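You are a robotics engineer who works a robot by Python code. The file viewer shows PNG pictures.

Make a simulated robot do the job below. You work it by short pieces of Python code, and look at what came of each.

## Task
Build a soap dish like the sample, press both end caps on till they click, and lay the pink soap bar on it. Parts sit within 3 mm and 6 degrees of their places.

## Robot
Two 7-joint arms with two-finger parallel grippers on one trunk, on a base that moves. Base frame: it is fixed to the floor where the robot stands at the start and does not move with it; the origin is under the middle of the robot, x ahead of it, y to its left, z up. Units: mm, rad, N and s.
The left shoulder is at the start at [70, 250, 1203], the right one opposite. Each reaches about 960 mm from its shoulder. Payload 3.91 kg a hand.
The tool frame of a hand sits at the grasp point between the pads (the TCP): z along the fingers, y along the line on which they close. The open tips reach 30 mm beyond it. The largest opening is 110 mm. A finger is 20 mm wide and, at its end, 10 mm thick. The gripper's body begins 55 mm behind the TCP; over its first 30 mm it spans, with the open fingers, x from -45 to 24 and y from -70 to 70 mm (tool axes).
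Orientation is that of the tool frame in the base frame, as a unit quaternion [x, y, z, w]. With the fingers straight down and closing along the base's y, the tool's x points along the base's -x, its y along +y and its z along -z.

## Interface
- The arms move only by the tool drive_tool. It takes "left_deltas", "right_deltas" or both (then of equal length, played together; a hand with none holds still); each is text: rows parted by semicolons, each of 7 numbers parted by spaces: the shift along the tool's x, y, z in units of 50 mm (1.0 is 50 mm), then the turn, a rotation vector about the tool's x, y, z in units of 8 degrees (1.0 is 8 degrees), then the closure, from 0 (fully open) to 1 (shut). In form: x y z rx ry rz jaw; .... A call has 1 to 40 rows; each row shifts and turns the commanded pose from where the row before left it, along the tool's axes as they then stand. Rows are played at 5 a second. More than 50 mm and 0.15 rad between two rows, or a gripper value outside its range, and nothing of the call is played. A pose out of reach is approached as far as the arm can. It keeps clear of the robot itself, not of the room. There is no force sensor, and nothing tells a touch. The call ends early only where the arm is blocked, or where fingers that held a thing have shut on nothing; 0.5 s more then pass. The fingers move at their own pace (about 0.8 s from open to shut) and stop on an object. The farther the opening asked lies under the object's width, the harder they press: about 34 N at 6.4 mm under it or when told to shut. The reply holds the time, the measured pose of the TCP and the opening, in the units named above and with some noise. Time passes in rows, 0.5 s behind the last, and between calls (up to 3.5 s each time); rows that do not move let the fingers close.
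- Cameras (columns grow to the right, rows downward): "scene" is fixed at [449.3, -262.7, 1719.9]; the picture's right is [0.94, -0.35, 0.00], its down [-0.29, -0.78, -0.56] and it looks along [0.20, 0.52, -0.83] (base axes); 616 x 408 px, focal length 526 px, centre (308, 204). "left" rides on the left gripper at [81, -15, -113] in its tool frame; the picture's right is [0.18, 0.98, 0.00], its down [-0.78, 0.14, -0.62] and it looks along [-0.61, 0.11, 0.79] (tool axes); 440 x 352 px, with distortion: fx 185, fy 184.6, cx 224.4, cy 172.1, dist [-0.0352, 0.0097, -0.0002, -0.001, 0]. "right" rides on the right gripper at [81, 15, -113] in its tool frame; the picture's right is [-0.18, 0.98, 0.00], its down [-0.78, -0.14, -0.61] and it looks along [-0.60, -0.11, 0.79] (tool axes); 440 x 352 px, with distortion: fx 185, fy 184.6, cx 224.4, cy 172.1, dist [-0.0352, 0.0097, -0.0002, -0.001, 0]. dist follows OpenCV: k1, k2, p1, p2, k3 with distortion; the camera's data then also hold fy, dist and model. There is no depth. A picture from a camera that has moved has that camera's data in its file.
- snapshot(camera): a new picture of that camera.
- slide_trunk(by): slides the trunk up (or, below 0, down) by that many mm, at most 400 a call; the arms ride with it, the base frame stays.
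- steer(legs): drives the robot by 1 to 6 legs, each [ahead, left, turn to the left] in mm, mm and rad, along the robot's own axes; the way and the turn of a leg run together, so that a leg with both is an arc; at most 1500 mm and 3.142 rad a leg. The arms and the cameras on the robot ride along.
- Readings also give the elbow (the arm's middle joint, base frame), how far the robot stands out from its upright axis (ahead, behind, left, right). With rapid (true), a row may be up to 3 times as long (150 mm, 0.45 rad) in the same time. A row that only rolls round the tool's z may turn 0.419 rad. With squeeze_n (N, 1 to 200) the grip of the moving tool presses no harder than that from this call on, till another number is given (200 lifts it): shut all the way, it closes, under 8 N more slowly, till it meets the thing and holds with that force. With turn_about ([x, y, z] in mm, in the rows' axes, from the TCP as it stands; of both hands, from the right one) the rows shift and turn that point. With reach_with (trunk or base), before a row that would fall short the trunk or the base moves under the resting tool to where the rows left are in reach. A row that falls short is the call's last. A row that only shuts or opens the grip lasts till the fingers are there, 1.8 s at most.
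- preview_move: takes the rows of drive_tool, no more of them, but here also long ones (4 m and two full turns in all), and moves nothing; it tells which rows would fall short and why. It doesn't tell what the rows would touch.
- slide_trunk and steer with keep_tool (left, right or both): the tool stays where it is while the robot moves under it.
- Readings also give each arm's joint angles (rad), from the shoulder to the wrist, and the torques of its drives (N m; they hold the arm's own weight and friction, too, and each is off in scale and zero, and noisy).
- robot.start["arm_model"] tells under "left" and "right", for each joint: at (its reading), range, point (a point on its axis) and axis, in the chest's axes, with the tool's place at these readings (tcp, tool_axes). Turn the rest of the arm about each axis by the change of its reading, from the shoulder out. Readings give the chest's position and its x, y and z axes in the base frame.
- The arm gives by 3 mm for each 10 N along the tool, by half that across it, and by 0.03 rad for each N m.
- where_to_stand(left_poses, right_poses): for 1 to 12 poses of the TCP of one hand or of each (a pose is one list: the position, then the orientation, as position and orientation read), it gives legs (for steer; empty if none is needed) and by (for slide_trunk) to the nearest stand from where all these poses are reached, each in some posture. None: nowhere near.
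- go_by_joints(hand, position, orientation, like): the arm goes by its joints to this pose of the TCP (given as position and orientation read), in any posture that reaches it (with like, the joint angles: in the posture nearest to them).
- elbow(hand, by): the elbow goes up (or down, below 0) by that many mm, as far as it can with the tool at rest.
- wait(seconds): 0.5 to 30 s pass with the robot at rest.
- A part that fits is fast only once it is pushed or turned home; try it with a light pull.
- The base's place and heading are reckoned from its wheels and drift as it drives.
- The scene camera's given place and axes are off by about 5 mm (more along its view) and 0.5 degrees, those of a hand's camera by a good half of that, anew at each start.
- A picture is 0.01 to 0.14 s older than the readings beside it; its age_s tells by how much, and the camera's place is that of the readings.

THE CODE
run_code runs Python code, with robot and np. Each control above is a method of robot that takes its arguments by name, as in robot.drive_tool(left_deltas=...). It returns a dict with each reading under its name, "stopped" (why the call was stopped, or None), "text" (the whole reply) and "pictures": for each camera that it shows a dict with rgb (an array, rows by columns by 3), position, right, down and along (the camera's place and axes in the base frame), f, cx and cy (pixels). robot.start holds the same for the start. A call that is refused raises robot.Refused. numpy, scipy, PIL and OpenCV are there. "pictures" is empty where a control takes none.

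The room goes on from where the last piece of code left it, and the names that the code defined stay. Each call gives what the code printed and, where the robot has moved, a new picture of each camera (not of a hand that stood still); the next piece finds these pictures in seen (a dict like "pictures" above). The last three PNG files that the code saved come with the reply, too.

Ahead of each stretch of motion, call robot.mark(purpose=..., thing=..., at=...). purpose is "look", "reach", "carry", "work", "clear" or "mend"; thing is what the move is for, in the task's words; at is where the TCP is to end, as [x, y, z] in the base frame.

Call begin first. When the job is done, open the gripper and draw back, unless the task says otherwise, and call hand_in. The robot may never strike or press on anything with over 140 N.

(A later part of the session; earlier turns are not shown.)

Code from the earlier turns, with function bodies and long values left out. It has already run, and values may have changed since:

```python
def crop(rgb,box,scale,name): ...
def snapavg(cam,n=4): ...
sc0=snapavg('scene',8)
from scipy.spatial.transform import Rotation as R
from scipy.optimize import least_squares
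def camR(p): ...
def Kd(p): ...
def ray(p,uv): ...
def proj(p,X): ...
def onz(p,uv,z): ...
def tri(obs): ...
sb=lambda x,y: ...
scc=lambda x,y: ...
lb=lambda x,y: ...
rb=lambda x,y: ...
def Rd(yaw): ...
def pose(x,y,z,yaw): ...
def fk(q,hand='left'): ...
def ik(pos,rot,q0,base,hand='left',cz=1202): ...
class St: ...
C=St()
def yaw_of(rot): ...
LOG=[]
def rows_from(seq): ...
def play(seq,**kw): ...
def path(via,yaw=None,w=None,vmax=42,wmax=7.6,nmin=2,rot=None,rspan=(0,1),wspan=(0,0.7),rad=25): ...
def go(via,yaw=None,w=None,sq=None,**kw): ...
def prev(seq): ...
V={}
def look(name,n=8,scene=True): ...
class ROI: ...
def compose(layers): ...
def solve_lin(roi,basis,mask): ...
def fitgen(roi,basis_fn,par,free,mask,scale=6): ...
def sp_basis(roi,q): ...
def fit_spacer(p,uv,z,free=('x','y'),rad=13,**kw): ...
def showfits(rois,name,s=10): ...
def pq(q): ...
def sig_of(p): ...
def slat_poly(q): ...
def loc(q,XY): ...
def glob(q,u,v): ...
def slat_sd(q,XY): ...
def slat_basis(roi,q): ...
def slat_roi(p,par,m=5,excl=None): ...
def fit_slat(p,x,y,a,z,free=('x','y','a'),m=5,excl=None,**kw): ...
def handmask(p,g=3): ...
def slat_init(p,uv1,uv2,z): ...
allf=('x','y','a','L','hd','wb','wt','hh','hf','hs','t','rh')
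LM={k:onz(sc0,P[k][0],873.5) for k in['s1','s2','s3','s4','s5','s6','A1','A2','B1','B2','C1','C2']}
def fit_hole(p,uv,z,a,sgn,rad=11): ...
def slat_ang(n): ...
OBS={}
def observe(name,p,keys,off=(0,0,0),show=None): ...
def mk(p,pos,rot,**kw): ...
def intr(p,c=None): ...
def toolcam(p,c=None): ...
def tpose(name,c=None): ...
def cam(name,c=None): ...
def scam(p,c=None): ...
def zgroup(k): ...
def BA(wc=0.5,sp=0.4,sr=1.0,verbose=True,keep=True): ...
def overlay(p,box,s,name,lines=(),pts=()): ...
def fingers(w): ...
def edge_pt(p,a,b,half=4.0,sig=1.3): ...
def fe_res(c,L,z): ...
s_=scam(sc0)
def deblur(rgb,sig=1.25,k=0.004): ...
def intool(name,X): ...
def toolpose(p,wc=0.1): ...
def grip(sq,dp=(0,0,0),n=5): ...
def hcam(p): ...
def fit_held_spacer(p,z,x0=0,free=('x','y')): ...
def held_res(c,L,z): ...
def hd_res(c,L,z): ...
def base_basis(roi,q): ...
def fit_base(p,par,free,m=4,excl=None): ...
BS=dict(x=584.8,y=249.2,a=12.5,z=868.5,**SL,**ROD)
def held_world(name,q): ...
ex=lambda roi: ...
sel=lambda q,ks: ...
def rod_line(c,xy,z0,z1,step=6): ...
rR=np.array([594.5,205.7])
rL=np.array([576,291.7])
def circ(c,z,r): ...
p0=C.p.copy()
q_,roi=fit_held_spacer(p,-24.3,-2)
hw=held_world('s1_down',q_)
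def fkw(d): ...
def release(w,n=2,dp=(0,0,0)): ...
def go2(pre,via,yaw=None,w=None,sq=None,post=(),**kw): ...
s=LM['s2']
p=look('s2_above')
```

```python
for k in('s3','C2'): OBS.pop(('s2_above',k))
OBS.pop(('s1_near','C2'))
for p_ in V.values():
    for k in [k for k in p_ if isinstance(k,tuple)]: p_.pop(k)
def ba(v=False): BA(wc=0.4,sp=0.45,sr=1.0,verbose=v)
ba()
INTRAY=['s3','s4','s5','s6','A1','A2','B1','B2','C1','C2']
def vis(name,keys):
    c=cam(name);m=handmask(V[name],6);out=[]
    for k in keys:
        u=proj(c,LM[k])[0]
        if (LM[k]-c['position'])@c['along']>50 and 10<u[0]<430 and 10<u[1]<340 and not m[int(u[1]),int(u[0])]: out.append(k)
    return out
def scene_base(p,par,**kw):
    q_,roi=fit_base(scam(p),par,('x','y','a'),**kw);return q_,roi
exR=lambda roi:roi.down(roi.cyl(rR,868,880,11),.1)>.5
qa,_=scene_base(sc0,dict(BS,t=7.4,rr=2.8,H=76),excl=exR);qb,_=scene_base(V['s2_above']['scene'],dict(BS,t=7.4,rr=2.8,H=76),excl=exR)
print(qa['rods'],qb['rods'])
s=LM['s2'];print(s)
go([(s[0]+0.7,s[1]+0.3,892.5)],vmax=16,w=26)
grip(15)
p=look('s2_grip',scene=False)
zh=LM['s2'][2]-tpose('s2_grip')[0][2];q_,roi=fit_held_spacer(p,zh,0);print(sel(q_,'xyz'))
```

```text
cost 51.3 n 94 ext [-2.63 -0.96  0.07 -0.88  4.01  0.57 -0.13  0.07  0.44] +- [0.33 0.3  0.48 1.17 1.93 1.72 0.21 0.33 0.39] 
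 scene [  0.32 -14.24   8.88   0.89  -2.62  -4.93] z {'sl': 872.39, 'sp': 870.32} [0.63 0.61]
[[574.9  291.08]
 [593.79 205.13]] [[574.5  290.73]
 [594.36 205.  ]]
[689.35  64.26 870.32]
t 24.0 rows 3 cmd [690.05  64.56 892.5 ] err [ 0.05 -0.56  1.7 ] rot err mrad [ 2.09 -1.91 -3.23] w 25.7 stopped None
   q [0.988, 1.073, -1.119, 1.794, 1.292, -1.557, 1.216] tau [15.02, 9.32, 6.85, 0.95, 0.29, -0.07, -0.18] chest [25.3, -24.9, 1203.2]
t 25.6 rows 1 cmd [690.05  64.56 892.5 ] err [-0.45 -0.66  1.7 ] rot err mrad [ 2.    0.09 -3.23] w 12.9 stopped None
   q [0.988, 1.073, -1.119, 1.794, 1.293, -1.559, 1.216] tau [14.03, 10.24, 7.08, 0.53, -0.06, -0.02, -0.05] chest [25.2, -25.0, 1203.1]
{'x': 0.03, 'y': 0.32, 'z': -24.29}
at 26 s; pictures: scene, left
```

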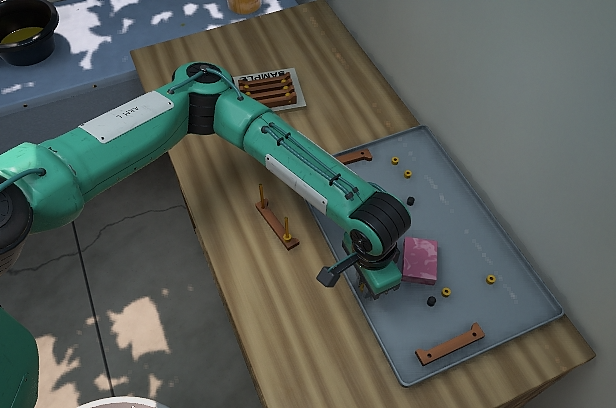

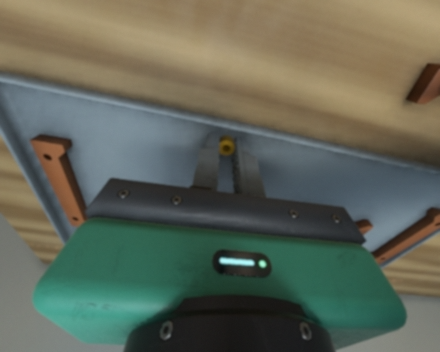

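```python
HQ=dict(x=0.05,y=0.0,z=-24.2)
robot.mark(purpose="carry",thing="yellow spacer",at=[576,292,905])
go([(C.p[0],C.p[1],985),(575.7,291.8,1025),(575.7,291.8,986)],yaw=12.5,vmax=36,rad=30)
p=look('s2_over',12)
BS.update(t=7.8,rr=2.7,H=74,a=13.0,x=585.5,y=249)
def visz(c,xy,z0,z1,ex=None):
    """highest z up to which the rod is clear of the hand and of held things"""
    m=handmask(c,6) if c['f']<300 else np.zeros((408,616),bool);z=z0
    while z<z1:
        u=proj(c,[*xy,z+1])[0]
        if not(5<u[0]<m.shape[1]-5 and 5<u[1]<m.shape[0]-5) or m[int(u[1]),int(u[0])]: break
        z+=1
    return z
def rods_from(name,z0,zmax=(938,938),excl=None,ang=None):
    c=cam(name)
    if ang is None:
        q_,roi=fit_base(c,BS,('x','y','a'),excl=excl);print(' basefit',sel(q_,('a','rods','rms')))
    else: q_=dict(BS,a=ang)
    for it in range(2):
        A=[];b=[]
        for s,zm in zip((1,-1),zmax):
            xy=glob(q_,0,s*44.1);n,o=rod_line(c,xy,z0,min(zm,visz(c,xy,z0,zm)),step=4)
            A.append(n);b.append(np.median(o[-5:,1]))
            if it: print('  ',s,n,o[:,1])
        d=np.linalg.solve(A,b);q_['x']+=d[0];q_['y']+=d[1]
    return np.array([glob(q_,0,s*44.1) for s in(1,-1)]),q_['a']
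observe('s2_over',cam('s2_over'),vis('s2_over',INTRAY));ba(['s2_over'])
hw=held_world('s2_over',HQ)
ex=lambda roi:roi.down(np.maximum(roi.cyl(hw[:2],hw[2]-11,hw[2],9),roi.cyl(rR,868,880,10)),.1)>.5
rd,a=rods_from('s2_over',890,(925,938),ex);print(rd,hw,'need',rd[0]-hw[:2])
print(sel(fit_held_spacer(p,-24.2,0)[0],'xy'))
for n in('s1_over','s1_near','s1_in'):
    hw1=held_world(n,dict(x=-1.8,y=0,z=-24.3));r1_,a1=rods_from(n,890,(938,920),lambda roi:roi.down(roi.cyl(hw1[:2],hw1[2]-11,hw1[2],9),.1)>.5);print(n,r1_[1],r1_[1]-hw1[:2])
overlay(dict(cam('s2_over'),rgb=deblur(p['rgb'],1,.01)),(110,70,270,180),7,'b.png',[circ(hw,hw[2],7),circ(hw,hw[2]-10,7)]+[circ(x,z,2.5) for x in rd for z in(868.5,942.5)])
overlay(scam(p['scene']),(235,160,315,255),10,'a.png',[circ(hw,hw[2],7),circ(hw,hw[2]-10,7)]+[circ(x,z,2.5) for x in rd for z in(868.5,942.5)])
```

```text
t 29.1 rows 15 cmd [575.7 291.8 986. ] err [0.  0.7 0. ] rot err mrad [ 4.2  -1.55 -3.7 ] w 12.9 stopped None
   q [0.958, 1.841, -1.145, 2.173, 1.599, -1.346, 1.047] tau [3.65, 12.93, 8.34, -1.69, 0.16, 0.09, -0.05] chest [26.1, -24.2, 1202.2]
s2_over s4 [ 18.27 213.49] d [0.25 0.19] rms 4.0
cost 51.7 n 96 ext [-2.64 -0.93  0.08 -0.85  4.08  0.96 -0.15  0.06  0.44] +- [0.33 0.29 0.47 1.13 1.92 1.61 0.2  0.33 0.38] 
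 scene [  0.02 -14.18   9.05   0.84  -2.75  -5.28] z {'sl': 872.36, 'sp': 870.28} [0.62 0.6 ]
s2_over [-0.09 -0.12 -0.03 -0.02  0.1  -0.33] {'s4': [-0.02, -0.03]}
 basefit {'a': 13.29, 'rods': [[575.17, 291.97], [595.41, 206.33]], 'rms': 6.71}
   1 [-0.39  0.92] [ 0.12  0.18  0.12  0.06 -0.03 -0.06]
   -1 [0.5  0.87] [ 0.27  0.09 -0.06 -0.09 -0.12 -0.12 -0.06 -0.   -0.   -0.    0.09  0.09]
[[575.91 291.88]
 [596.19 206.04]] [575.37 292.83 961.89] need [ 0.53 -0.95]
{'x': 0.87, 'y': -0.01}
 basefit {'a': 12.12, 'rods': [[575.91, 291.39], [594.39, 205.35]], 'rms': 5.31}
   1 [-0.92  0.39] [-0.03 -0.39 -0.48 -0.18 -0.03 -0.    0.03  0.03 -0.   -0.   -0.   -0.  ]
   -1 [-0.43  0.9 ] [-0.21  0.03  0.06 -0.   -0.   -0.   -0.  ]
s1_over [594.71 206.02] [-1.07 -0.01]
 basefit {'a': 12.19, 'rods': [[575.3, 290.85], [593.89, 204.84]], 'rms': 5.3}
   1 [-0.92  0.4 ] [-0.15 -0.39 -0.24 -0.06 -0.06 -0.03 -0.03 -0.03 -0.   -0.    0.03  0.06]
   -1 [-0.43  0.9 ] [-0.33 -0.18 -0.06 -0.    0.03  0.03]
s1_near [594.26 205.7 ] [0.04 0.59]
 basefit {'a': 12.92, 'rods': [[575.28, 290.12], [594.95, 204.35]], 'rms': 5.63}
   1 [-0.92  0.39] [-0.33 -0.48 -0.15 -0.06 -0.06 -0.06 -0.03 -0.03 -0.    0.03  0.03 -0.  ]
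   -1 [-0.43  0.9 ] [-0.    0.03 -0.   -0.06 -0.12]
s1_in [595.48 205.6 ] [-1.    0.18]
at 29 s; pictures: scene, left, b.png, a.png
```

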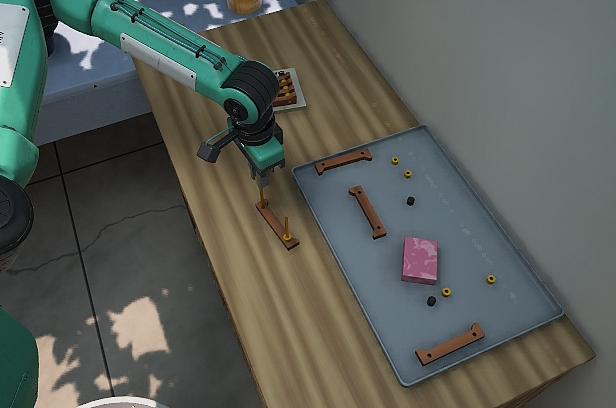

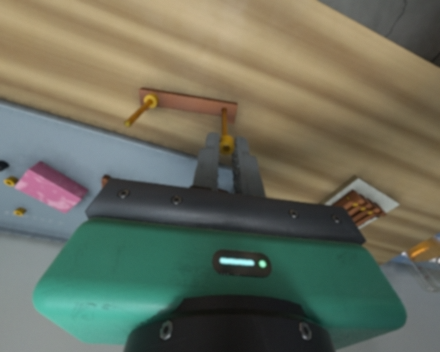

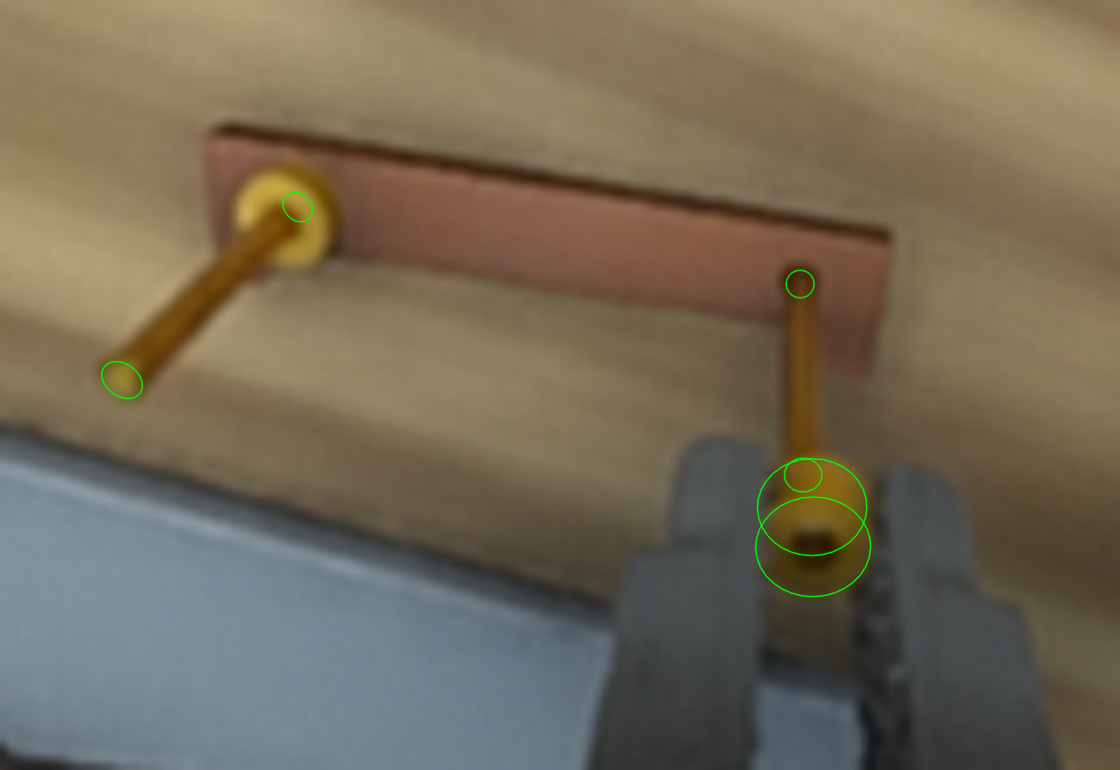

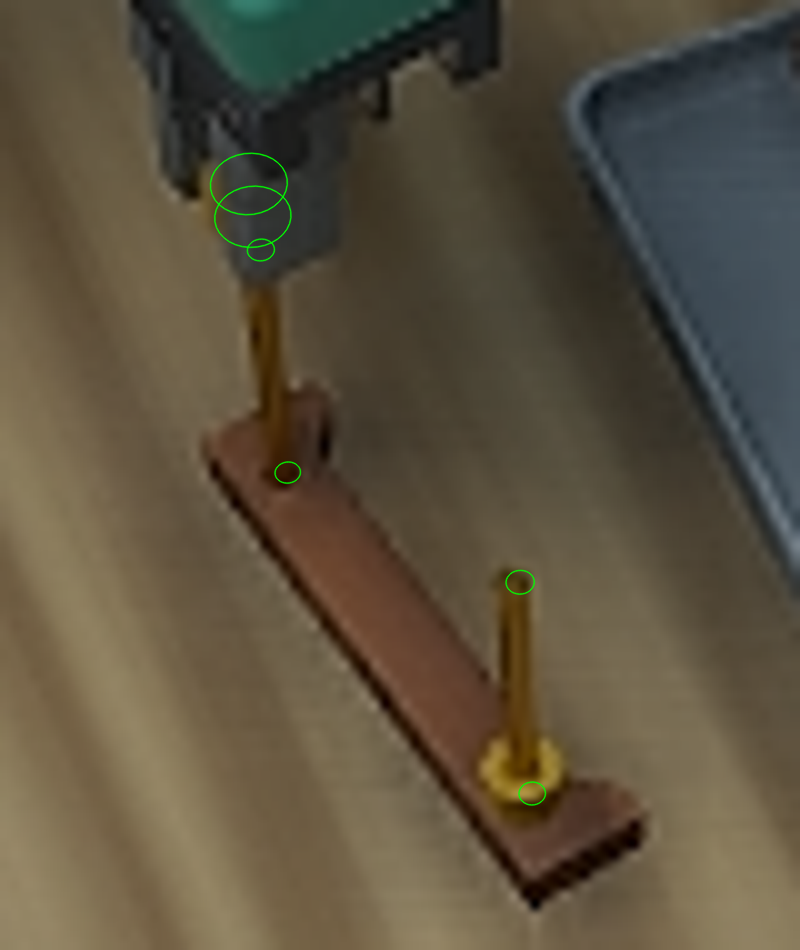

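```python
def ease(d,dz,steps=(0.25,0.5,0.7,0.85,1.0),dyaw=0):
    p0=C.p.copy();r1=R.from_euler('z',dyaw,degrees=True)*C.r;C.yaw+=dyaw
    return play([(p0+[d[0],d[1],dz*s],r1,0) for s in steps])
ease((0.3,-0.95),-14)
p=look('s2_in',10)
hw=held_world('s2_in',HQ)
rd,a=rods_from('s2_in',890,(915,938),ex);print(rd,hw,'need',rd[0]-hw[:2])
print(sel(fit_held_spacer(p,-24.2,0)[0],'xy'))
overlay(dict(cam('s2_in'),rgb=deblur(p['rgb'],1,.01)),(110,70,270,180),7,'b.png',[circ(x,z,2.5) for x in rd for z in(868.5,942.5)])
```

```text
t 30.6 rows 5 cmd [576.   290.85 972.  ] err [-0.6  -0.15 -0.5 ] rot err mrad [ 4.2  -1.55 -3.7 ] w 12.9 stopped None
   q [0.939, 1.827, -1.166, 2.171, 1.573, -1.312, 1.059] tau [4.92, 14.02, 7.94, -1.14, 0.2, 0.09, -0.08] chest [26.2, -24.2, 1202.2]
 basefit {'a': 13.48, 'rods': [[574.01, 291.11], [594.52, 205.53]], 'rms': 6.65}
   1 [-0.41  0.91] [ 0.03 -0.03 -0.12]
   -1 [0.49 0.87] [ 0.27 -0.   -0.15 -0.12 -0.09 -0.12 -0.15 -0.12  0.03  0.06 -0.03 -0.09]
[[574.77 291.  ]
 [595.33 205.23]] [574.87 290.59 947.47] need [-0.1   0.41]
{'x': 0.68, 'y': -0.11}
at 31 s; pictures: scene, left, b.png
```

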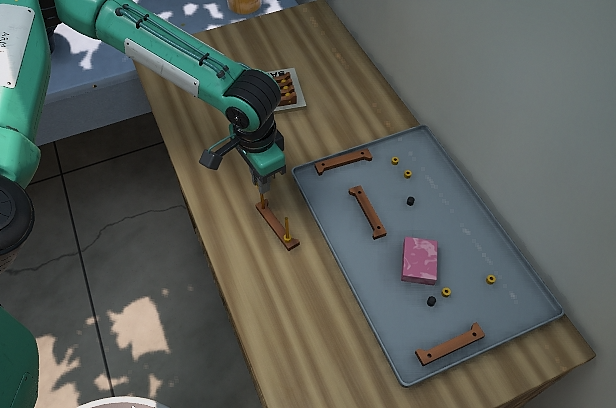

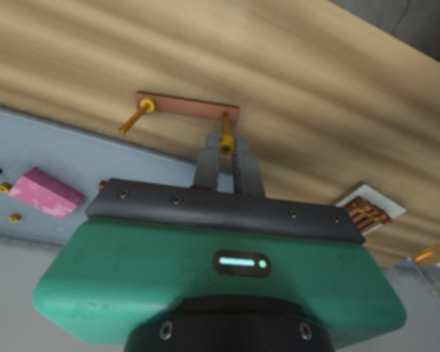

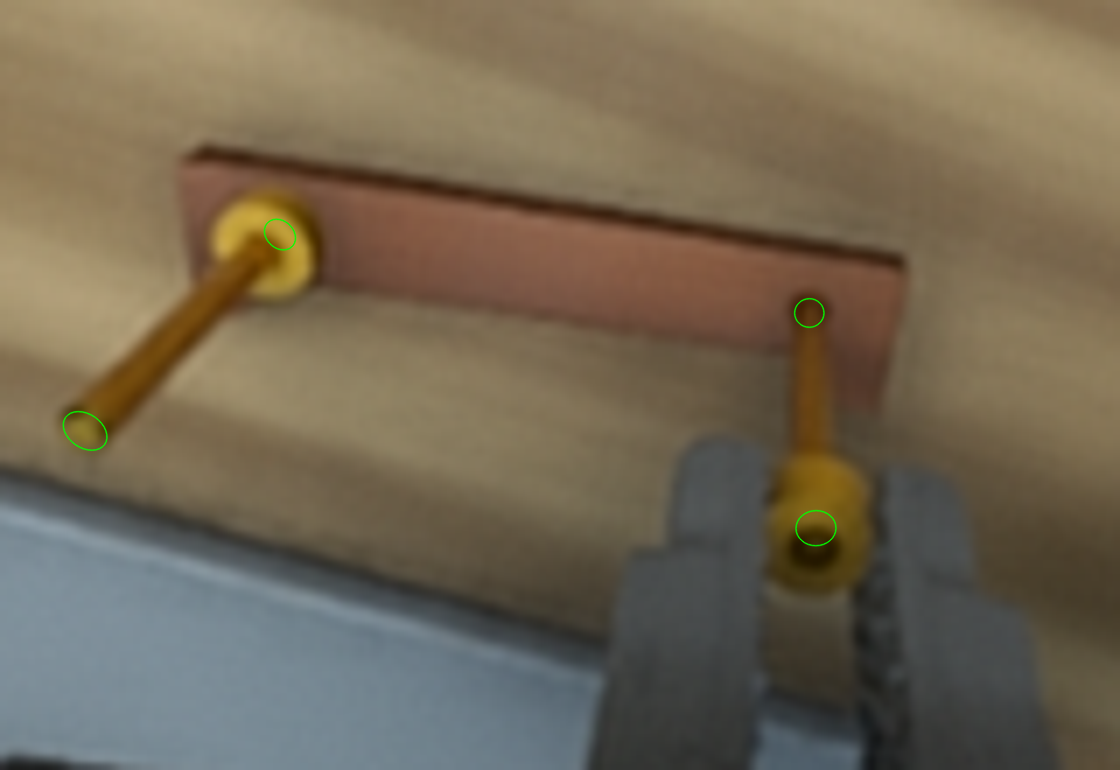

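```python
go([(C.p[0],C.p[1],904.3)],vmax=16)
robot.mark(purpose="clear",thing="yellow spacer",at=[576,291,990])
play(release(28,1))
p=look('s2_rel',10)
rd,a=rods_from('s2_rel',890,(925,938),lambda roi:roi.down(np.maximum(roi.cyl(rd[0],868,880,10),roi.cyl(rd[1],868,880,10)),.1)>.5);print(rd)
overlay(dict(cam('s2_rel'),rgb=deblur(p['rgb'],1,.01)),(10,80,270,200),5,'b.png',[circ(x,z,7) for x in rd for z in(868.5,878.5)]+[circ(rd[1],942.5,2.5)])
cC=(LM['C1']+LM['C2'])/2;print(cC,slat_ang('C'))
robot.mark(purpose="reach",thing="slat",at=[float(cC[0]),float(cC[1]),894])
go([(C.p[0],C.p[1],1020),(cC[0],cC[1],985),(cC[0],cC[1],925)],yaw=slat_ang('C')-90,w=28,vmax=42,rad=30)
p=look('C_above',10)
observe('C_above',cam('C_above'),vis('C_above',INTRAY));ba(['C_above']);print(intool('C_above',LM['C1']),intool('C_above',LM['C2']))
crop(deblur(p['rgb'],1,.01),(150,60,310,200),7,'a.png')
crop(p['scene']['rgb'],(245,175,325,255),10,'c.png')
```

```text
t 32.4 rows 7 cmd [576.   290.85 904.3 ] err [-1.7   0.95  1.1 ] rot err mrad [ 4.2  -1.55 -3.7 ] w 12.9 stopped None
   q [0.852, 1.773, -1.267, 2.136, 1.459, -1.161, 1.094] tau [4.26, 14.79, 7.5, -0.08, 0.13, 0.08, -0.05] chest [26.4, -24.2, 1202.2]
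t 32.9 rows 1 cmd [576.   290.85 904.3 ] err [-1.7   0.75  0.8 ] rot err mrad [ 3.98  0.44 -3.7 ] w 27.7 stopped None
   q [0.852, 1.772, -1.267, 2.135, 1.459, -1.161, 1.094] tau [5.25, 14.88, 7.74, -0.61, 0.26, -0.13, -0.13] chest [26.3, -24.2, 1202.2]
 basefit {'a': 13.92, 'rods': [[573.43, 292.99], [594.6, 207.58]], 'rms': 13.6}
   1 [-0.42  0.91] [ 0.39  0.18  0.06 -0.03 -0.03 -0.03  0.03 -0.  ]
   -1 [0.48 0.88] [ 0.03  0.06  0.09  0.15  0.21  0.15  0.09  0.18  0.24 -0.15 -0.12  0.06]
[[574.28 292.64]
 [595.5  207.03]]
[782.26 -85.49 872.36] 93.29641036316225
t 37.8 rows 20 cmd [782.26 -85.49 925.  ] err [-1.36  0.29  0.  ] rot err mrad [ 0.11 -4.    4.45] w 27.7 stopped None
   q [1.189, 0.648, -1.138, 1.312, 1.22, -1.67, 1.112] tau [25.67, 5.18, 9.08, 2.52, 0.32, -0.08, -0.14] chest [26.7, -25.8, 1203.0]
C_above s3 [290.49 179.47] d [ 0.7  -0.08] rms 2.5
C_above s6 [420.11 234.09] d [0.93 0.18] rms 5.0
C_above C1 [235.53  86.89] d [ 0.93 -0.32] rms 1.9
C_above C2 [218.49 169.18] d [ 0.64 -0.55] rms 1.8
cost 56.7 n 104 ext [-2.63 -0.84 -0.11 -0.46  4.38  1.54 -0.06  0.04  0.52] +- [0.33 0.26 0.46 0.93 1.88 1.31 0.19 0.32 0.37] 
 scene [  0.76 -13.64   7.38   1.31  -2.15  -5.63] z {'sl': 872.61, 'sp': 870.6} [0.54 0.52]
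C_above [ 0.2  -0.2  -0.01 -0.78 -0.01  0.15] {'s3': [0.01, -0.07], 's6': [-0.03, -0.04], 'C1': [-0.01, -0.04], 'C2': [0.0, 0.18]}
[43.49  0.25 52.63] [-44.7   -0.21  53.01]
at 38 s; pictures: scene, left, b.png, a.png, c.png
```

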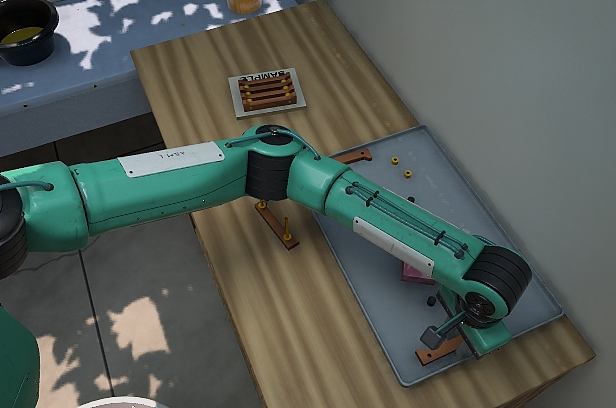

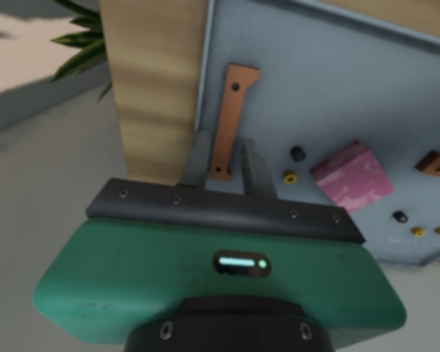

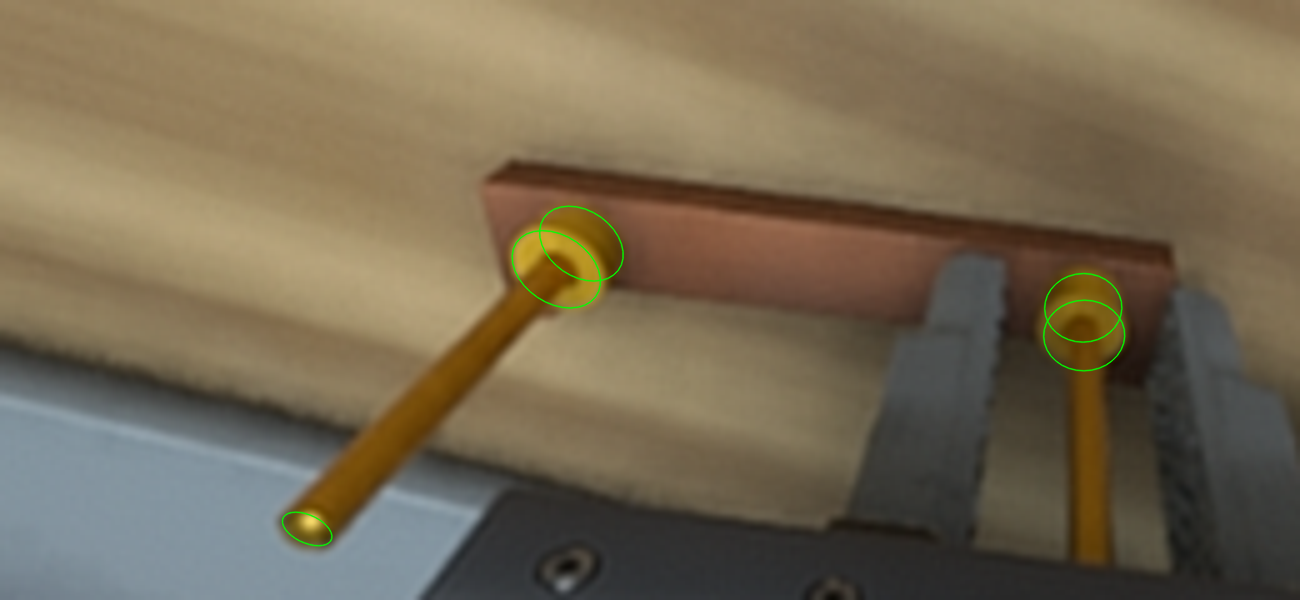

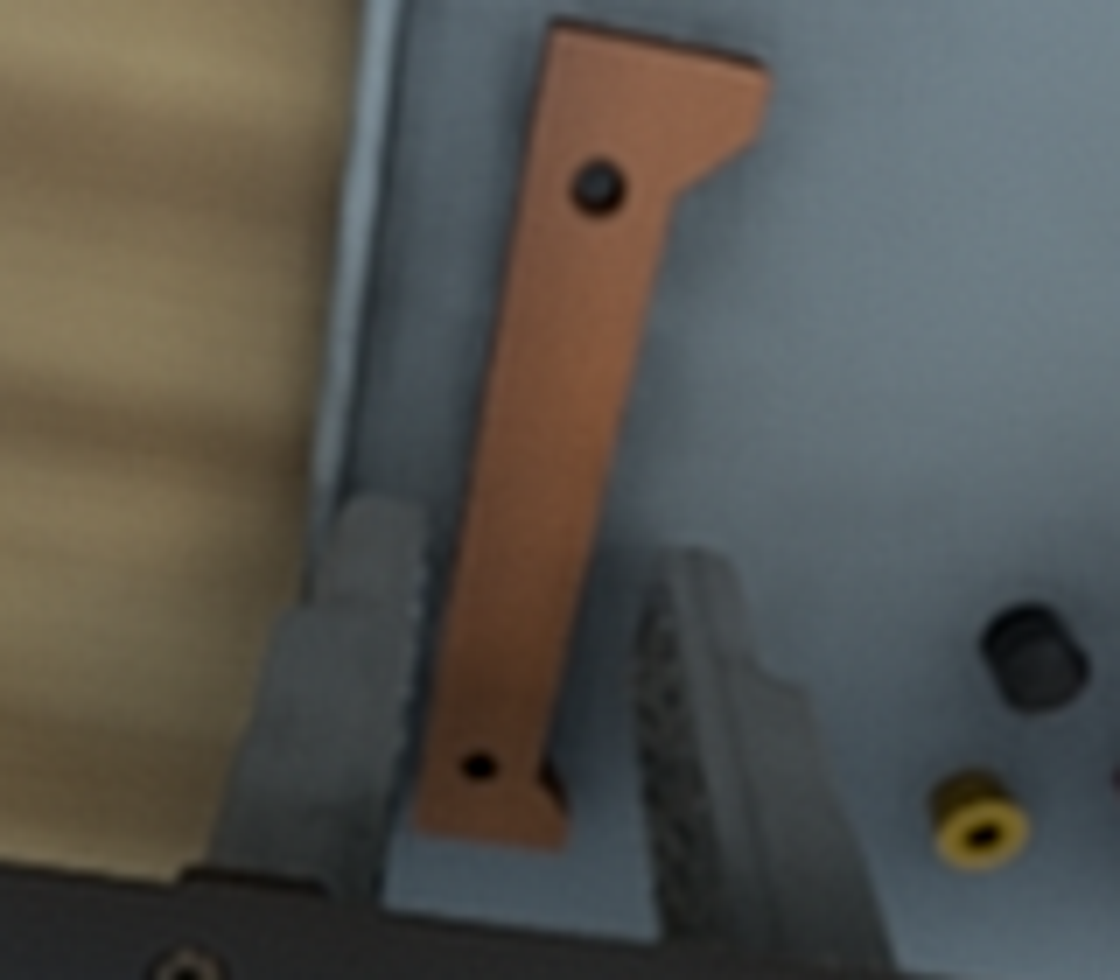

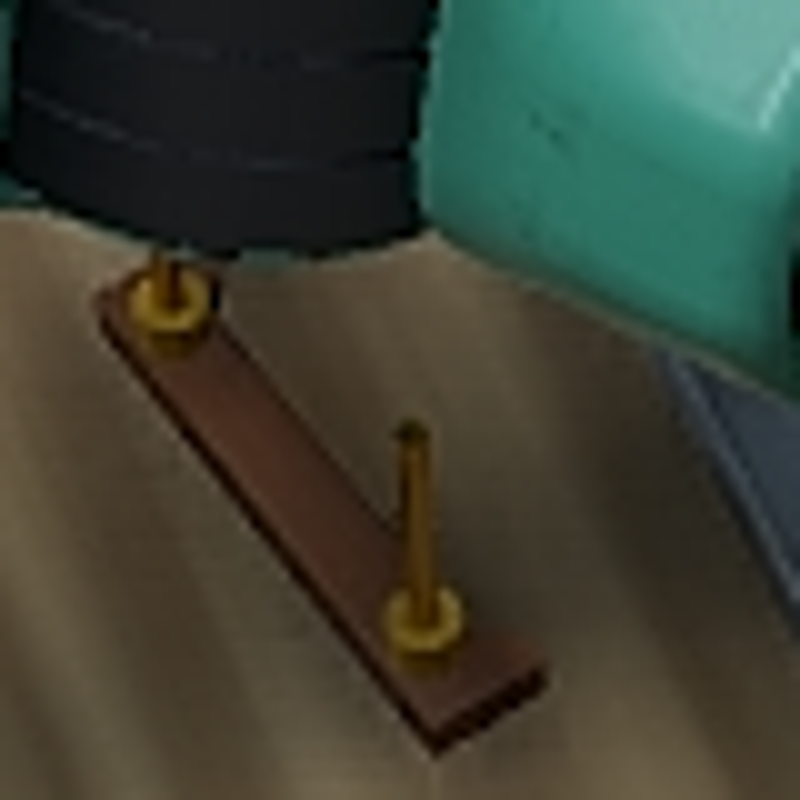

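```python
c=cam('C_above')
for uv in[(150+352/7,60+470/7),(150+375/7,60+300/7),(150+403/7,60+50/7),(150+338/7,60+470/7),(150+360/7,60+300/7)]: print([intool('C_above',onz(c,uv,z)) for z in(861,876)])
q_,roi=fit_slat(c,cC[0],cC[1],93.3,872.6,free=allf);print(pq(q_))
gap=-intool('C_above',onz(c,(150+338/7,60+470/7),876))[1]
assert gap>25
go([(C.p[0]+0.4,C.p[1],893.7)],vmax=16,w=24.5)
grip(20)
p=look('C_grip',10,scene=False)
zh=LM['C1'][2]-tpose('C_grip')[0][2]
q_,roi=fit_slat(hcam(p),0,0,90,zh,free=('x','y','a','hd','L'));print(pq(q_));showfits([roi],'a.png',3)
```

```text
[array([ -3.17, -25.89,  64.46]), array([  3.74, -25.04,  49.43])]
[array([ 21.84, -25.26,  64.35]), array([ 26.62, -24.46,  49.33])]
[array([ 52.29, -25.22,  64.22]), array([ 54.5 , -24.43,  49.21])]
[array([ -3.52, -27.9 ,  64.46]), array([  3.41, -26.88,  49.43])]
[array([ 21.49, -27.25,  64.36]), array([ 26.3 , -26.28,  49.33])]
{'x': 781.37, 'y': -85.27, 'a': 93.02, 'z': 872.6, 'sig': 1.25, 'L': 59.16, 'hd': 43.65, 'wb': 8.47, 'wt': 9.14, 'hh': 7.27, 'hf': 7.07, 'hs': 7.44, 't': 15.08, 'rh': 3.29, 'rms': 5.07, 'uv': [[235.55, 86.94], [218.37, 168.75]]}
t 38.7 rows 2 cmd [782.66 -85.49 893.7 ] err [-2.56  0.69  0.5 ] rot err mrad [ 0.17 -5.99  2.45] w 24.7 stopped None
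   q [1.15, 0.639, -1.143, 1.286, 1.197, -1.625, 1.096] tau [23.99, 5.39, 8.07, 2.07, 0.14, -0.01, -0.1] chest [26.7, -25.8, 1203.0]
t 39.6 rows 1 cmd [782.66 -85.49 893.7 ] err [-0.96  1.79  2.  ] rot err mrad [ 2.11 -3.94  2.45] w 17.1 stopped None
   q [1.15, 0.639, -1.143, 1.286, 1.199, -1.627, 1.094] tau [24.4, 5.91, 7.68, 2.73, 0.33, -0.16, -0.04] chest [26.6, -25.7, 1203.0]
{'x': -0.12, 'y': -0.09, 'a': 90.02, 'z': -22.83, 'sig': 1.25, 'L': 60.56, 'hd': 44.52, 'wb': 9, 'wt': 9, 'hh': 7.6, 'hf': 7.6, 'hs': 8.5, 't': 8.5, 'rh': 3.2, 'rms': 4.77, 'uv': [[237.51, 95.12], [217.97, 187.31]]}
at 40 s; pictures: scene, left, a.png
```

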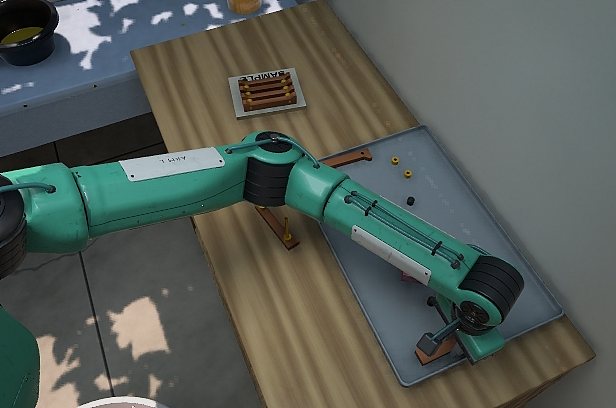

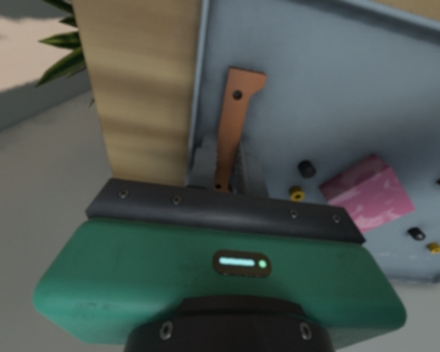

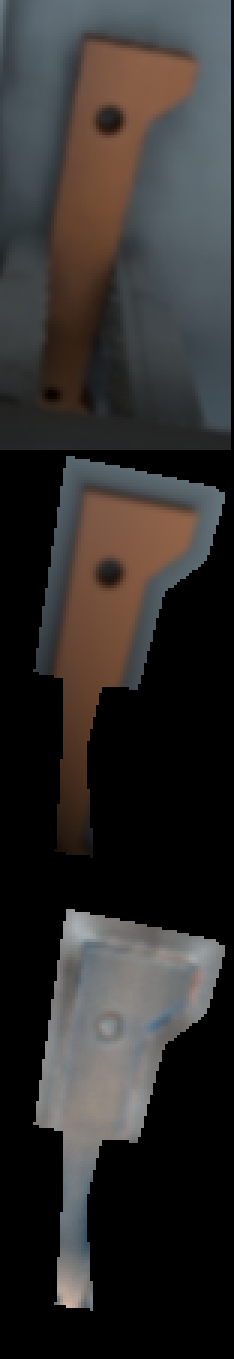

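```python
cen=rd.mean(0);print(cen)
BS.update(x=cen[0],y=cen[1],a=13.8)
robot.mark(purpose="carry",thing="slat",at=[585,250,915])
go([(C.p[0],C.p[1],990),(585.3,249.0,1025),(585.3,249.0,987)],yaw=13.8-90,vmax=40,rad=30,rspan=(0.12,0.9))
p=look('C_over',12)
observe('C_over',cam('C_over'),vis('C_over',[k for k in INTRAY if k[0]!='C']));ba(['C_over'])
INTRAY=[k for k in INTRAY if k[0]!='C']
crop(deblur(p['rgb'],1,.01),(190,50,290,200),8,'a.png')
crop(p['scene']['rgb'],(235,160,325,260),11,'b.png')
```

```text
[584.89 249.83]
t 44.1 rows 18 cmd [585.3 249.  987. ] err [-0.1  2.9 -0.2] rot err mrad [0.   0.   2.94] w 17.0 stopped None
   q [0.979, 1.726, -1.108, 2.178, 1.569, -1.417, -0.38] tau [5.39, 12.25, 8.46, -0.59, 0.08, -0.14, -0.09] chest [25.1, -23.6, 1201.7]
C_over s5 [411.16 156.91] d [-0.92  0.52] rms 4.6
C_over s6 [390.88 177.72] d [-0.8   0.38] rms 4.8
C_over A1 [366.11  88.54] d [-0.98  0.81] rms 2.3
C_over A2 [412.38 119.89] d [-1.24  0.84] rms 2.9
C_over B1 [335.19 159.64] d [-0.66  0.24] rms 3.3
cost 60.8 n 114 ext [-2.59 -0.82 -0.27  0.    4.52  1.33 -0.02  0.03  0.55] +- [0.31 0.24 0.44 0.8  1.83 1.25 0.18 0.3  0.36] 
 scene [  1.08 -11.94   7.67  -0.46  -1.81  -5.66] z {'sl': 872.88, 'sp': 870.81} [0.47 0.48]
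C_over [ 0.13  0.32  0.22  0.11 -0.18  0.55] {'s5': [-0.01, -0.04], 's6': [0.01, -0.0], 'A1': [0.0, -0.01], 'A2': [0.02, -0.07], 'B1': [0.02, 0.12]}
at 44 s; pictures: scene, left, a.png, b.png
```

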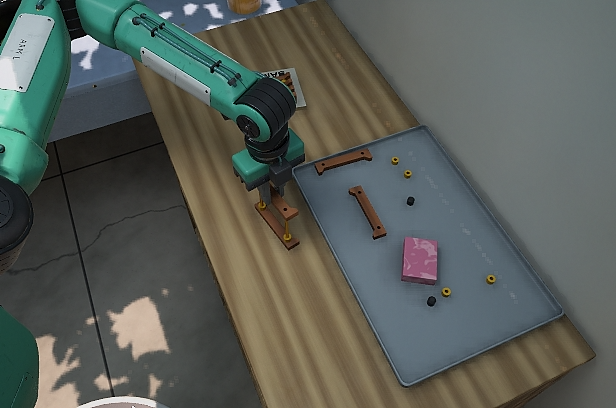

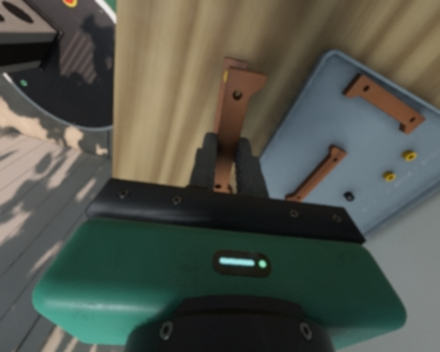

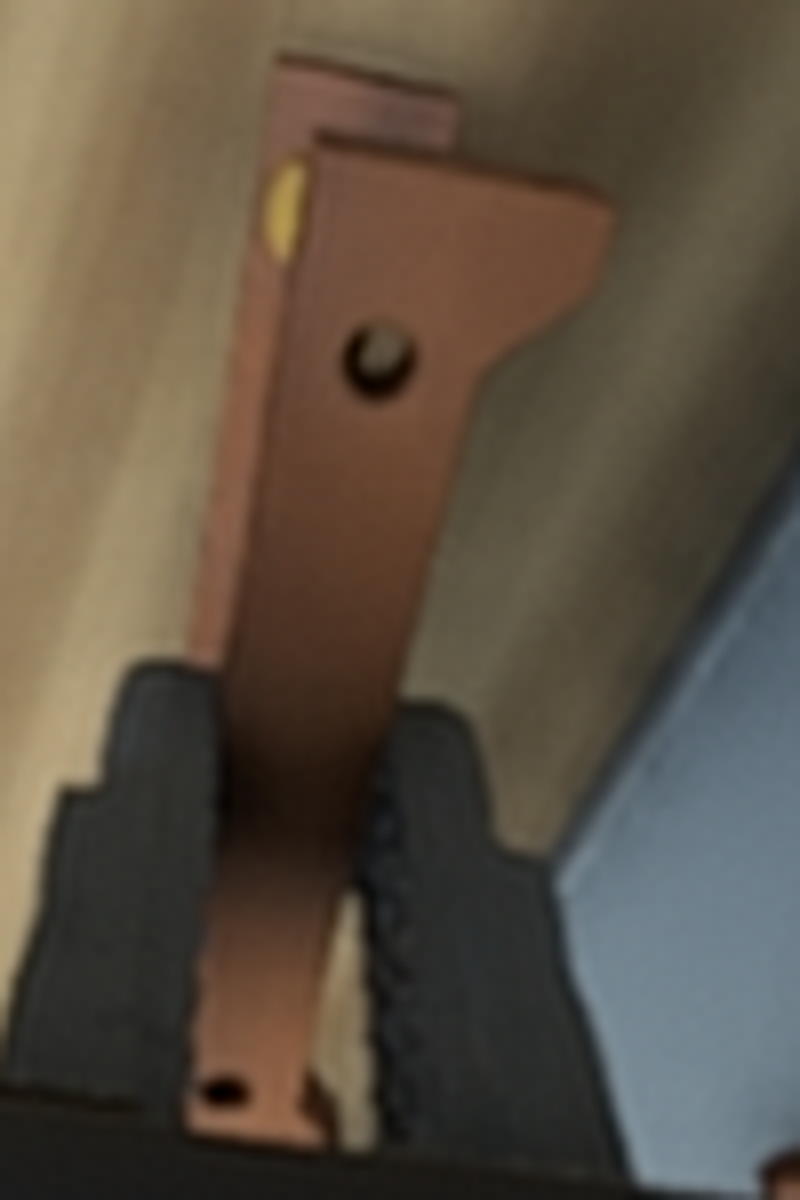

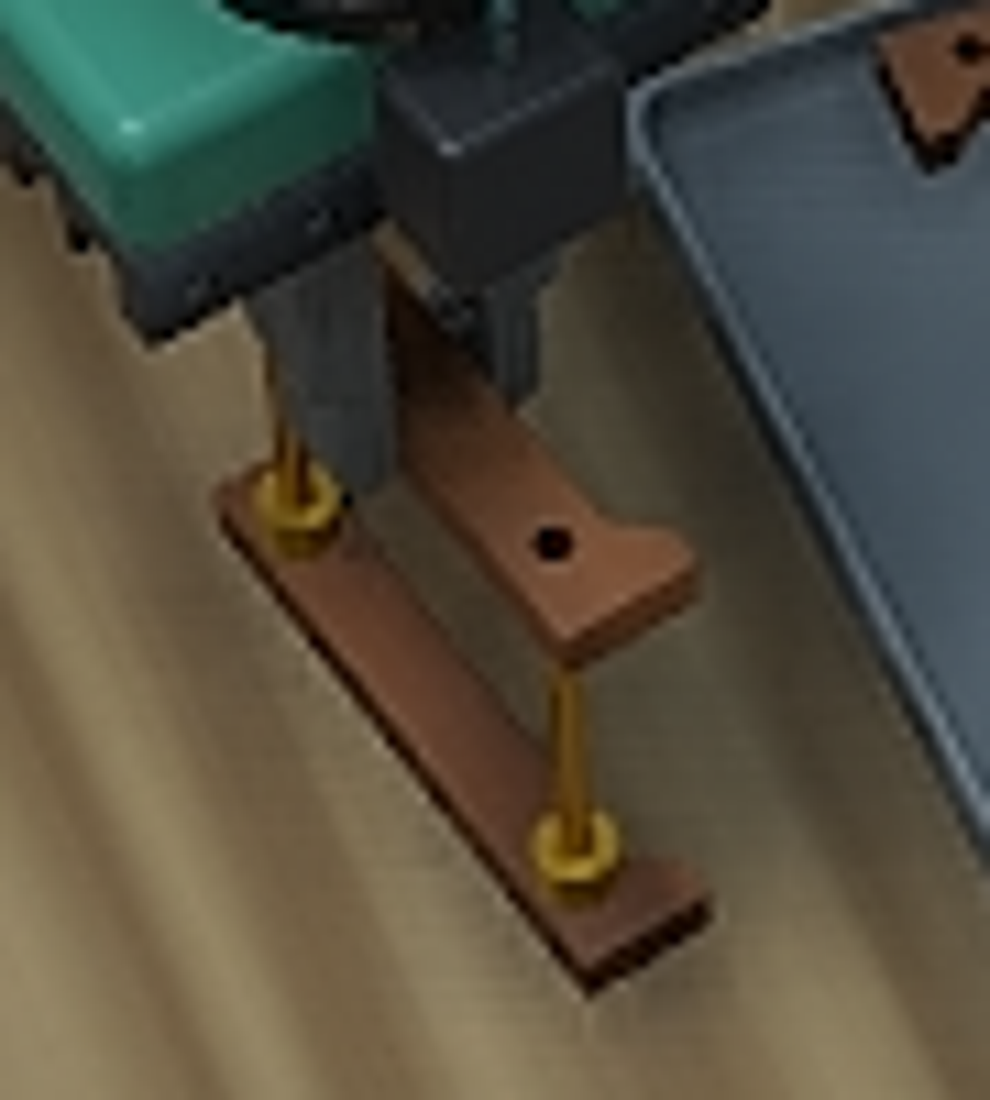

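```python
def dark_blob(p,uv,rad=5):
    g=p['rgb'][...,0];u=np.array(uv,float)
    x0,y0=int(u[0])-rad,int(u[1])-rad;sub=g[y0:y0+2*rad+1,x0:x0+2*rad+1];X,Y=np.meshgrid(np.arange(x0,x0+2*rad+1)+.5,np.arange(y0,y0+2*rad+1)+.5)
    for it in range(2):
        m=np.hypot(X-u[0],Y-u[1])<rad-.8
        def f(x):
            G=np.exp(-.5*(((X-x[0])/x[2])**2+((Y-x[1])/x[3])**2));A=np.stack([G[m],np.ones(m.sum())],1);return A@np.linalg.lstsq(A,sub[m],rcond=None)[0]-sub[m]
        u=least_squares(f,[*u,1.8,1.8]).x[:2]
    return u
def slat_edges(c,q,z,segs,half=3.0):
    """offsets (mm, outward) of top-face edges from the model q"""
    out=[]
    for (u0,v0),(u1,v1),nrm in segs:
        uv=proj(c,[[*glob(q,u0,v0),z],[*glob(q,u1,v1),z]]);pt,con,e,off=edge_pt(c,uv[0],uv[1],half,1.25 if c['f']<300 else 0.5)
        l=np.array(loc(q,onz(c,pt,z)[:2]));out.append((round(float((l-[u0,v0])@nrm),2),int(con)))
    return out
def align_slat(name,zh,ztop,sg=1):
    p=V[name];hc=hcam(p);c=cam(name)
    qh,roi=fit_hole(hc,proj(hc,[-44.5,0,zh])[0],zh,90*sg,sg,rad=7.5);n1=onz(hc,qh['uv'],zh)
    n2=onz(hc,dark_blob(p,proj(hc,[n1[0]+88.2,0,zh])[0],4),zh);print('held holes (hand frame)',n1,n2)
    w1,w2=[held_world(name,dict(zip('xyz',n))) for n in(n1,n2)]
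    w2=w1+(w2-w1)*88.2/np.linalg.norm(w2-w1)
    wl,wr=(w1,w2) if sg>0 else (w2,w1);d=wl-wr;Q=dict(BS,x=(wl[0]+wr[0])/2,y=(wl[1]+wr[1])/2,a=np.degrees(np.arctan2(-d[0],d[1])),z=(wl[2]+wr[2])/2)
    print('held world L,R',wl,wr,'a %.2f'%Q['a'])
    segs=[((-6,60*sg),(2,60*sg),(0,sg)),((4,60*sg),(13,60*sg),(0,sg)),((-9,58*sg),(-9,53*sg),(-1,0))]+[((-9,v*sg),(-9,(v-12)*sg),(-1,0)) for v in(32,18,4,-10)]+[((17,58.5*sg),(17,55*sg),(1,0))]
    print('lower edges vs held pose: end,end,long x5,horn',slat_edges(c,Q,ztop,segs))
    print('held edges                                    ',slat_edges(c,Q,Q['z'],segs))
    s_=scam(p['scene']);hu=dark_blob(p['scene'],proj(s_,wr)[0],4);hs_=onz(s_,hu,wr[2]);print('scene: held R hole',hs_)
    n,o=rod_line(s_,hs_[:2],ztop+19,936,step=3);print('  rod R from it along',n,o[:,1])
    return Q,wl,wr
Q,wl,wr=align_slat('C_over',-22.9,868.7)
print('earlier rods',rd)
s_=scam(p['scene']);exS=lambda roi:roi.down(np.maximum(roi.cyl(rd[0],868,880,10),roi.cyl(rd[1],868,880,10)),.1)>.5
q_,roi=fit_base(s_,BS,('x','y','a'),excl=lambda roi:exS(roi)|((roi.v<222)&(roi.u>270))|((roi.v<208)&(roi.u>263))|(roi.v<200));print(sel(q_,('a','rods')))
def slat_ol(q,z): pl=slat_poly(q);return np.array([[*glob(q,u,v),z] for u,v in np.r_[pl,pl[:1]]])
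overlay(dict(cam('C_over'),rgb=deblur(p['rgb'],1,.01)),(195,50,285,150),10,'a.png',[slat_ol(Q,Q['z']),slat_ol(Q,868.7)])
```

```text
held holes (hand frame) [-39.12   5.61 -22.9 ] [-967.17 5722.18  -22.9 ]
held world L,R [581.02 290.69 963.63] [662.05 325.54 963.62] a 113.27
lower edges vs held pose: end,end,long x5,horn [(-1.4, 38), (-1.78, 19), (-4.9, 36), (5.13, 7), (1.73, 11), (4.97, 4), (-0.46, 9), (1.74, 24)]
held edges                                     [(-0.13, 54), (-1.55, 39), (-0.36, 7), (0.36, 4), (-0.79, 12), (-0.06, 5), (3.0, 5), (-1.68, 32)]
scene: held R hole [2961.59 -550.89  963.62]
Traceback (most recent call last):
  File "code35", line 32, in <module>
    Q,wl,wr=align_slat('C_over',-22.9,868.7)
            ~~~~~~~~~~^^^^^^^^^^^^^^^^^^^^^^
  File "code35", line 30, in align_slat
    n,o=rod_line(s_,hs_[:2],ztop+19,936,step=3);print('  rod R from it along',n,o[:,1])
                                                                                ~^^^^^
IndexError: too many indices for array: array is 1-dimensional, but 2 were indexed
at 44 s; pictures: none, as the robot has not moved
```

```python
def hole_only(c,xy,z,rad=6.5,t=11):
    par=dict(x=xy[0],y=xy[1],rh=3.3,t=t)
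    def bs(roi,q):
        cc=np.array([q['x'],q['y']]);h=roi.disc(cc,z,q['rh']);B=[roi.down(m,1.25) for m in compose([h,np.minimum(h,roi.disc(cc,z-q['t'],q['rh']))])];return B+[B[0]*roi.gx,B[0]*roi.gy]
    for it in range(2):
        u=proj(c,[par['x'],par['y'],z])[0];roi=ROI(c,(u[0]-13,u[1]-13,u[0]+13,u[1]+13));mask=roi.down(roi.disc(np.array([par['x'],par['y']]),z,rad),.1)>.5
        par=fitgen(roi,bs,par,['x','y','rh','t'],mask)
    return par
def align_slat(name,zh,ztop,sg=1,x0=-44.5):
    p=V[name];hc=hcam(p);c=cam(name)
    qh=hole_only(hc,(x0,0),zh);n1=np.array([qh['x'],qh['y'],zh])
    n2=onz(hc,dark_blob(p,proj(hc,[n1[0]+88.2,0,zh])[0],4),zh);print('held holes (hand frame)',n1,n2,sel(qh,('rh','t')))
    w1,w2=[held_world(name,dict(zip('xyz',n))) for n in(n1,n2)]
    w2=w1+(w2-w1)*88.2/np.linalg.norm(w2-w1)
    wl,wr=(w1,w2) if sg>0 else (w2,w1);d=wl-wr;Q=dict(BS,x=(wl[0]+wr[0])/2,y=(wl[1]+wr[1])/2,a=np.degrees(np.arctan2(-d[0],d[1])),z=(wl[2]+wr[2])/2)
    print('held world L,R',wl,wr,'a %.2f'%Q['a'])
    segs=[((-6,60*sg),(2,60*sg),(0,sg)),((4,60*sg),(13,60*sg),(0,sg)),((-9,58*sg),(-9,53*sg),(-1,0))]+[((-9,v*sg),(-9,(v-12)*sg),(-1,0)) for v in(32,18,4,-10)]+[((17,58.5*sg),(17,55*sg),(1,0))]
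    print('lower edges vs held pose: end,end,long x5,horn',slat_edges(c,Q,ztop,segs))
    print('held edges                                    ',slat_edges(c,Q,Q['z'],segs))
    try:
        s_=scam(p['scene']);hu=dark_blob(p['scene'],proj(s_,wr)[0],4);hs_=onz(s_,hu,wr[2]);print('scene: held R hole',hs_)
        n,o=rod_line(s_,hs_[:2],min(ztop+19,927),936,step=3);print('  rod R from it along',n,o[:,1])
    except Exception as e: print('scene failed',e)
    return Q,wl,wr
Q,wl,wr=align_slat('C_over',-22.9,868.7)
print('earlier rods',rd)
s_=scam(p['scene']);exS=lambda roi:roi.down(np.maximum(roi.cyl(rd[0],868,880,10),roi.cyl(rd[1],868,880,10)),.1)>.5
q_,roi=fit_base(s_,BS,('x','y','a'),excl=lambda roi:exS(roi)|((roi.v<222)&(roi.u>270))|((roi.v<208)&(roi.u>263))|(roi.v<200));print(sel(q_,('a','rods')))
def slat_ol(q,z): pl=slat_poly(q);return np.array([[*glob(q,u,v),z] for u,v in np.r_[pl,pl[:1]]])
overlay(dict(cam('C_over'),rgb=deblur(p['rgb'],1,.01)),(195,50,285,150),10,'a.png',[slat_ol(Q,Q['z']),slat_ol(Q,868.7)])
```

```text
held holes (hand frame) [-44.69  -0.4  -22.9 ] [ 43.4   -0.43 -22.9 ] {'rh': 3.27, 't': 6.1}
held world L,R [573.84 294.63 963.62] [595.22 209.06 963.67] a 14.03
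lower edges vs held pose: end,end,long x5,horn [(-1.62, 44), (-1.91, 53), (2.19, 21), (2.3, 29), (2.29, 38), (2.58, 41), (2.9, 43), (-0.75, 5)]
held edges                                     [(-0.64, 50), (-0.29, 57), (0.07, 72), (0.01, 66), (0.22, 47), (-1.56, 52), (-3.37, 19), (-0.1, 23)]
scene: held R hole [595.48 211.19 963.67]
  rod R from it along [-0.96  0.29] [-0.45 -0.42 -0.3  -0.03 -0.09 -0.24 -0.42 -0.57 -0.57 -0.63 -0.69 -0.36 -1.11 -2.34 -2.1  -0.15]
earlier rods [[574.28 292.64]
 [595.5  207.03]]
{'a': 14.0, 'rods': [[574.92, 291.93], [596.2, 206.54]]}
at 44 s; pictures: a.png
```

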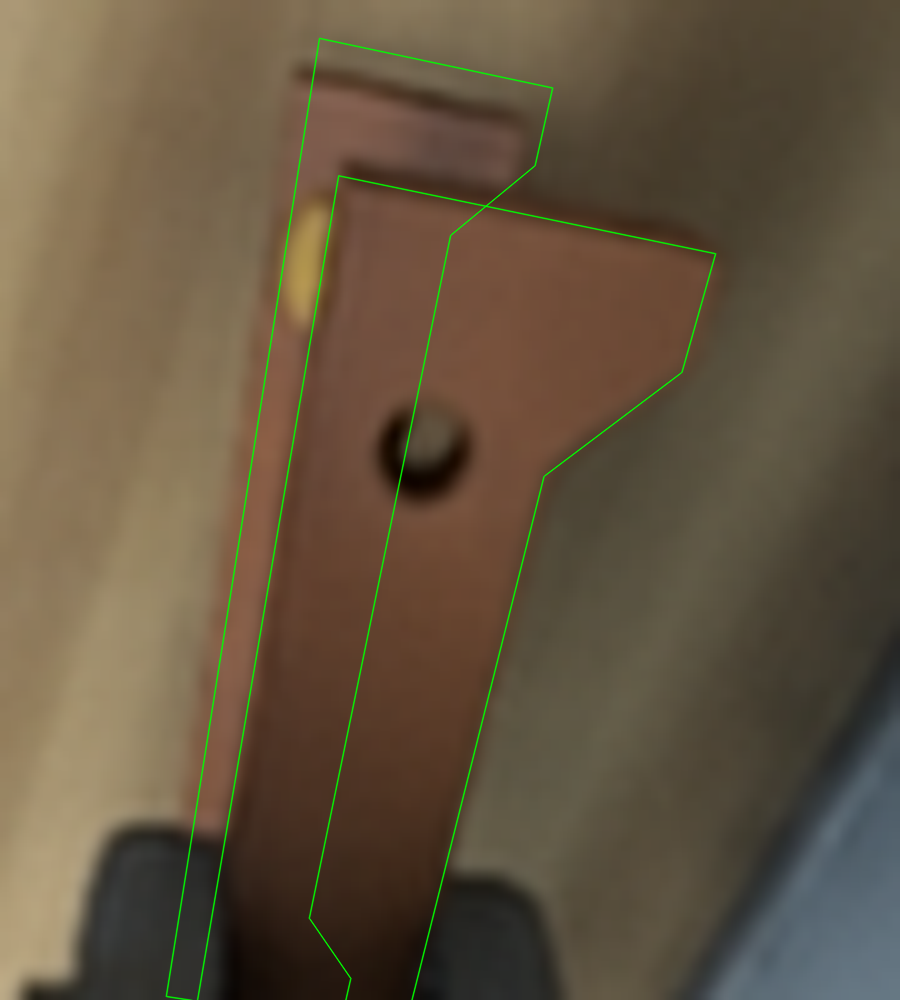

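```python
s_=scam(p['scene'])
Qb=dict(Q);d=-2.6*np.array([-np.sin(np.radians(14)),np.cos(np.radians(14))]);Qb['x']+=d[0];Qb['y']+=d[1]
Qc=dict(Qb);Qc['x']-=2.2*.97;Qc['y']-=2.2*.24
rl=lambda q:[np.array([[*glob(q,0,s*44.1),z] for z in(878,942)]) for s in(1,-1)]
overlay(s_,(250,190,310,255),17,'a.png',[slat_ol(Q,Q['z']),slat_ol(Qb,868.7)]+rl(Qb))
overlay(s_,(250,190,310,255),17,'b.png',[slat_ol(Q,Q['z']),slat_ol(Qc,868.7)]+rl(Qc))
overlay(dict(cam('C_over'),rgb=deblur(p['rgb'],1,.01)),(205,50,275,140),12,'c.png',[slat_ol(Qc,868.7),circ(glob(Qc,0,44.1),878.7,7)])
```

```text
at 44 s; pictures: a.png, b.png, c.png
```

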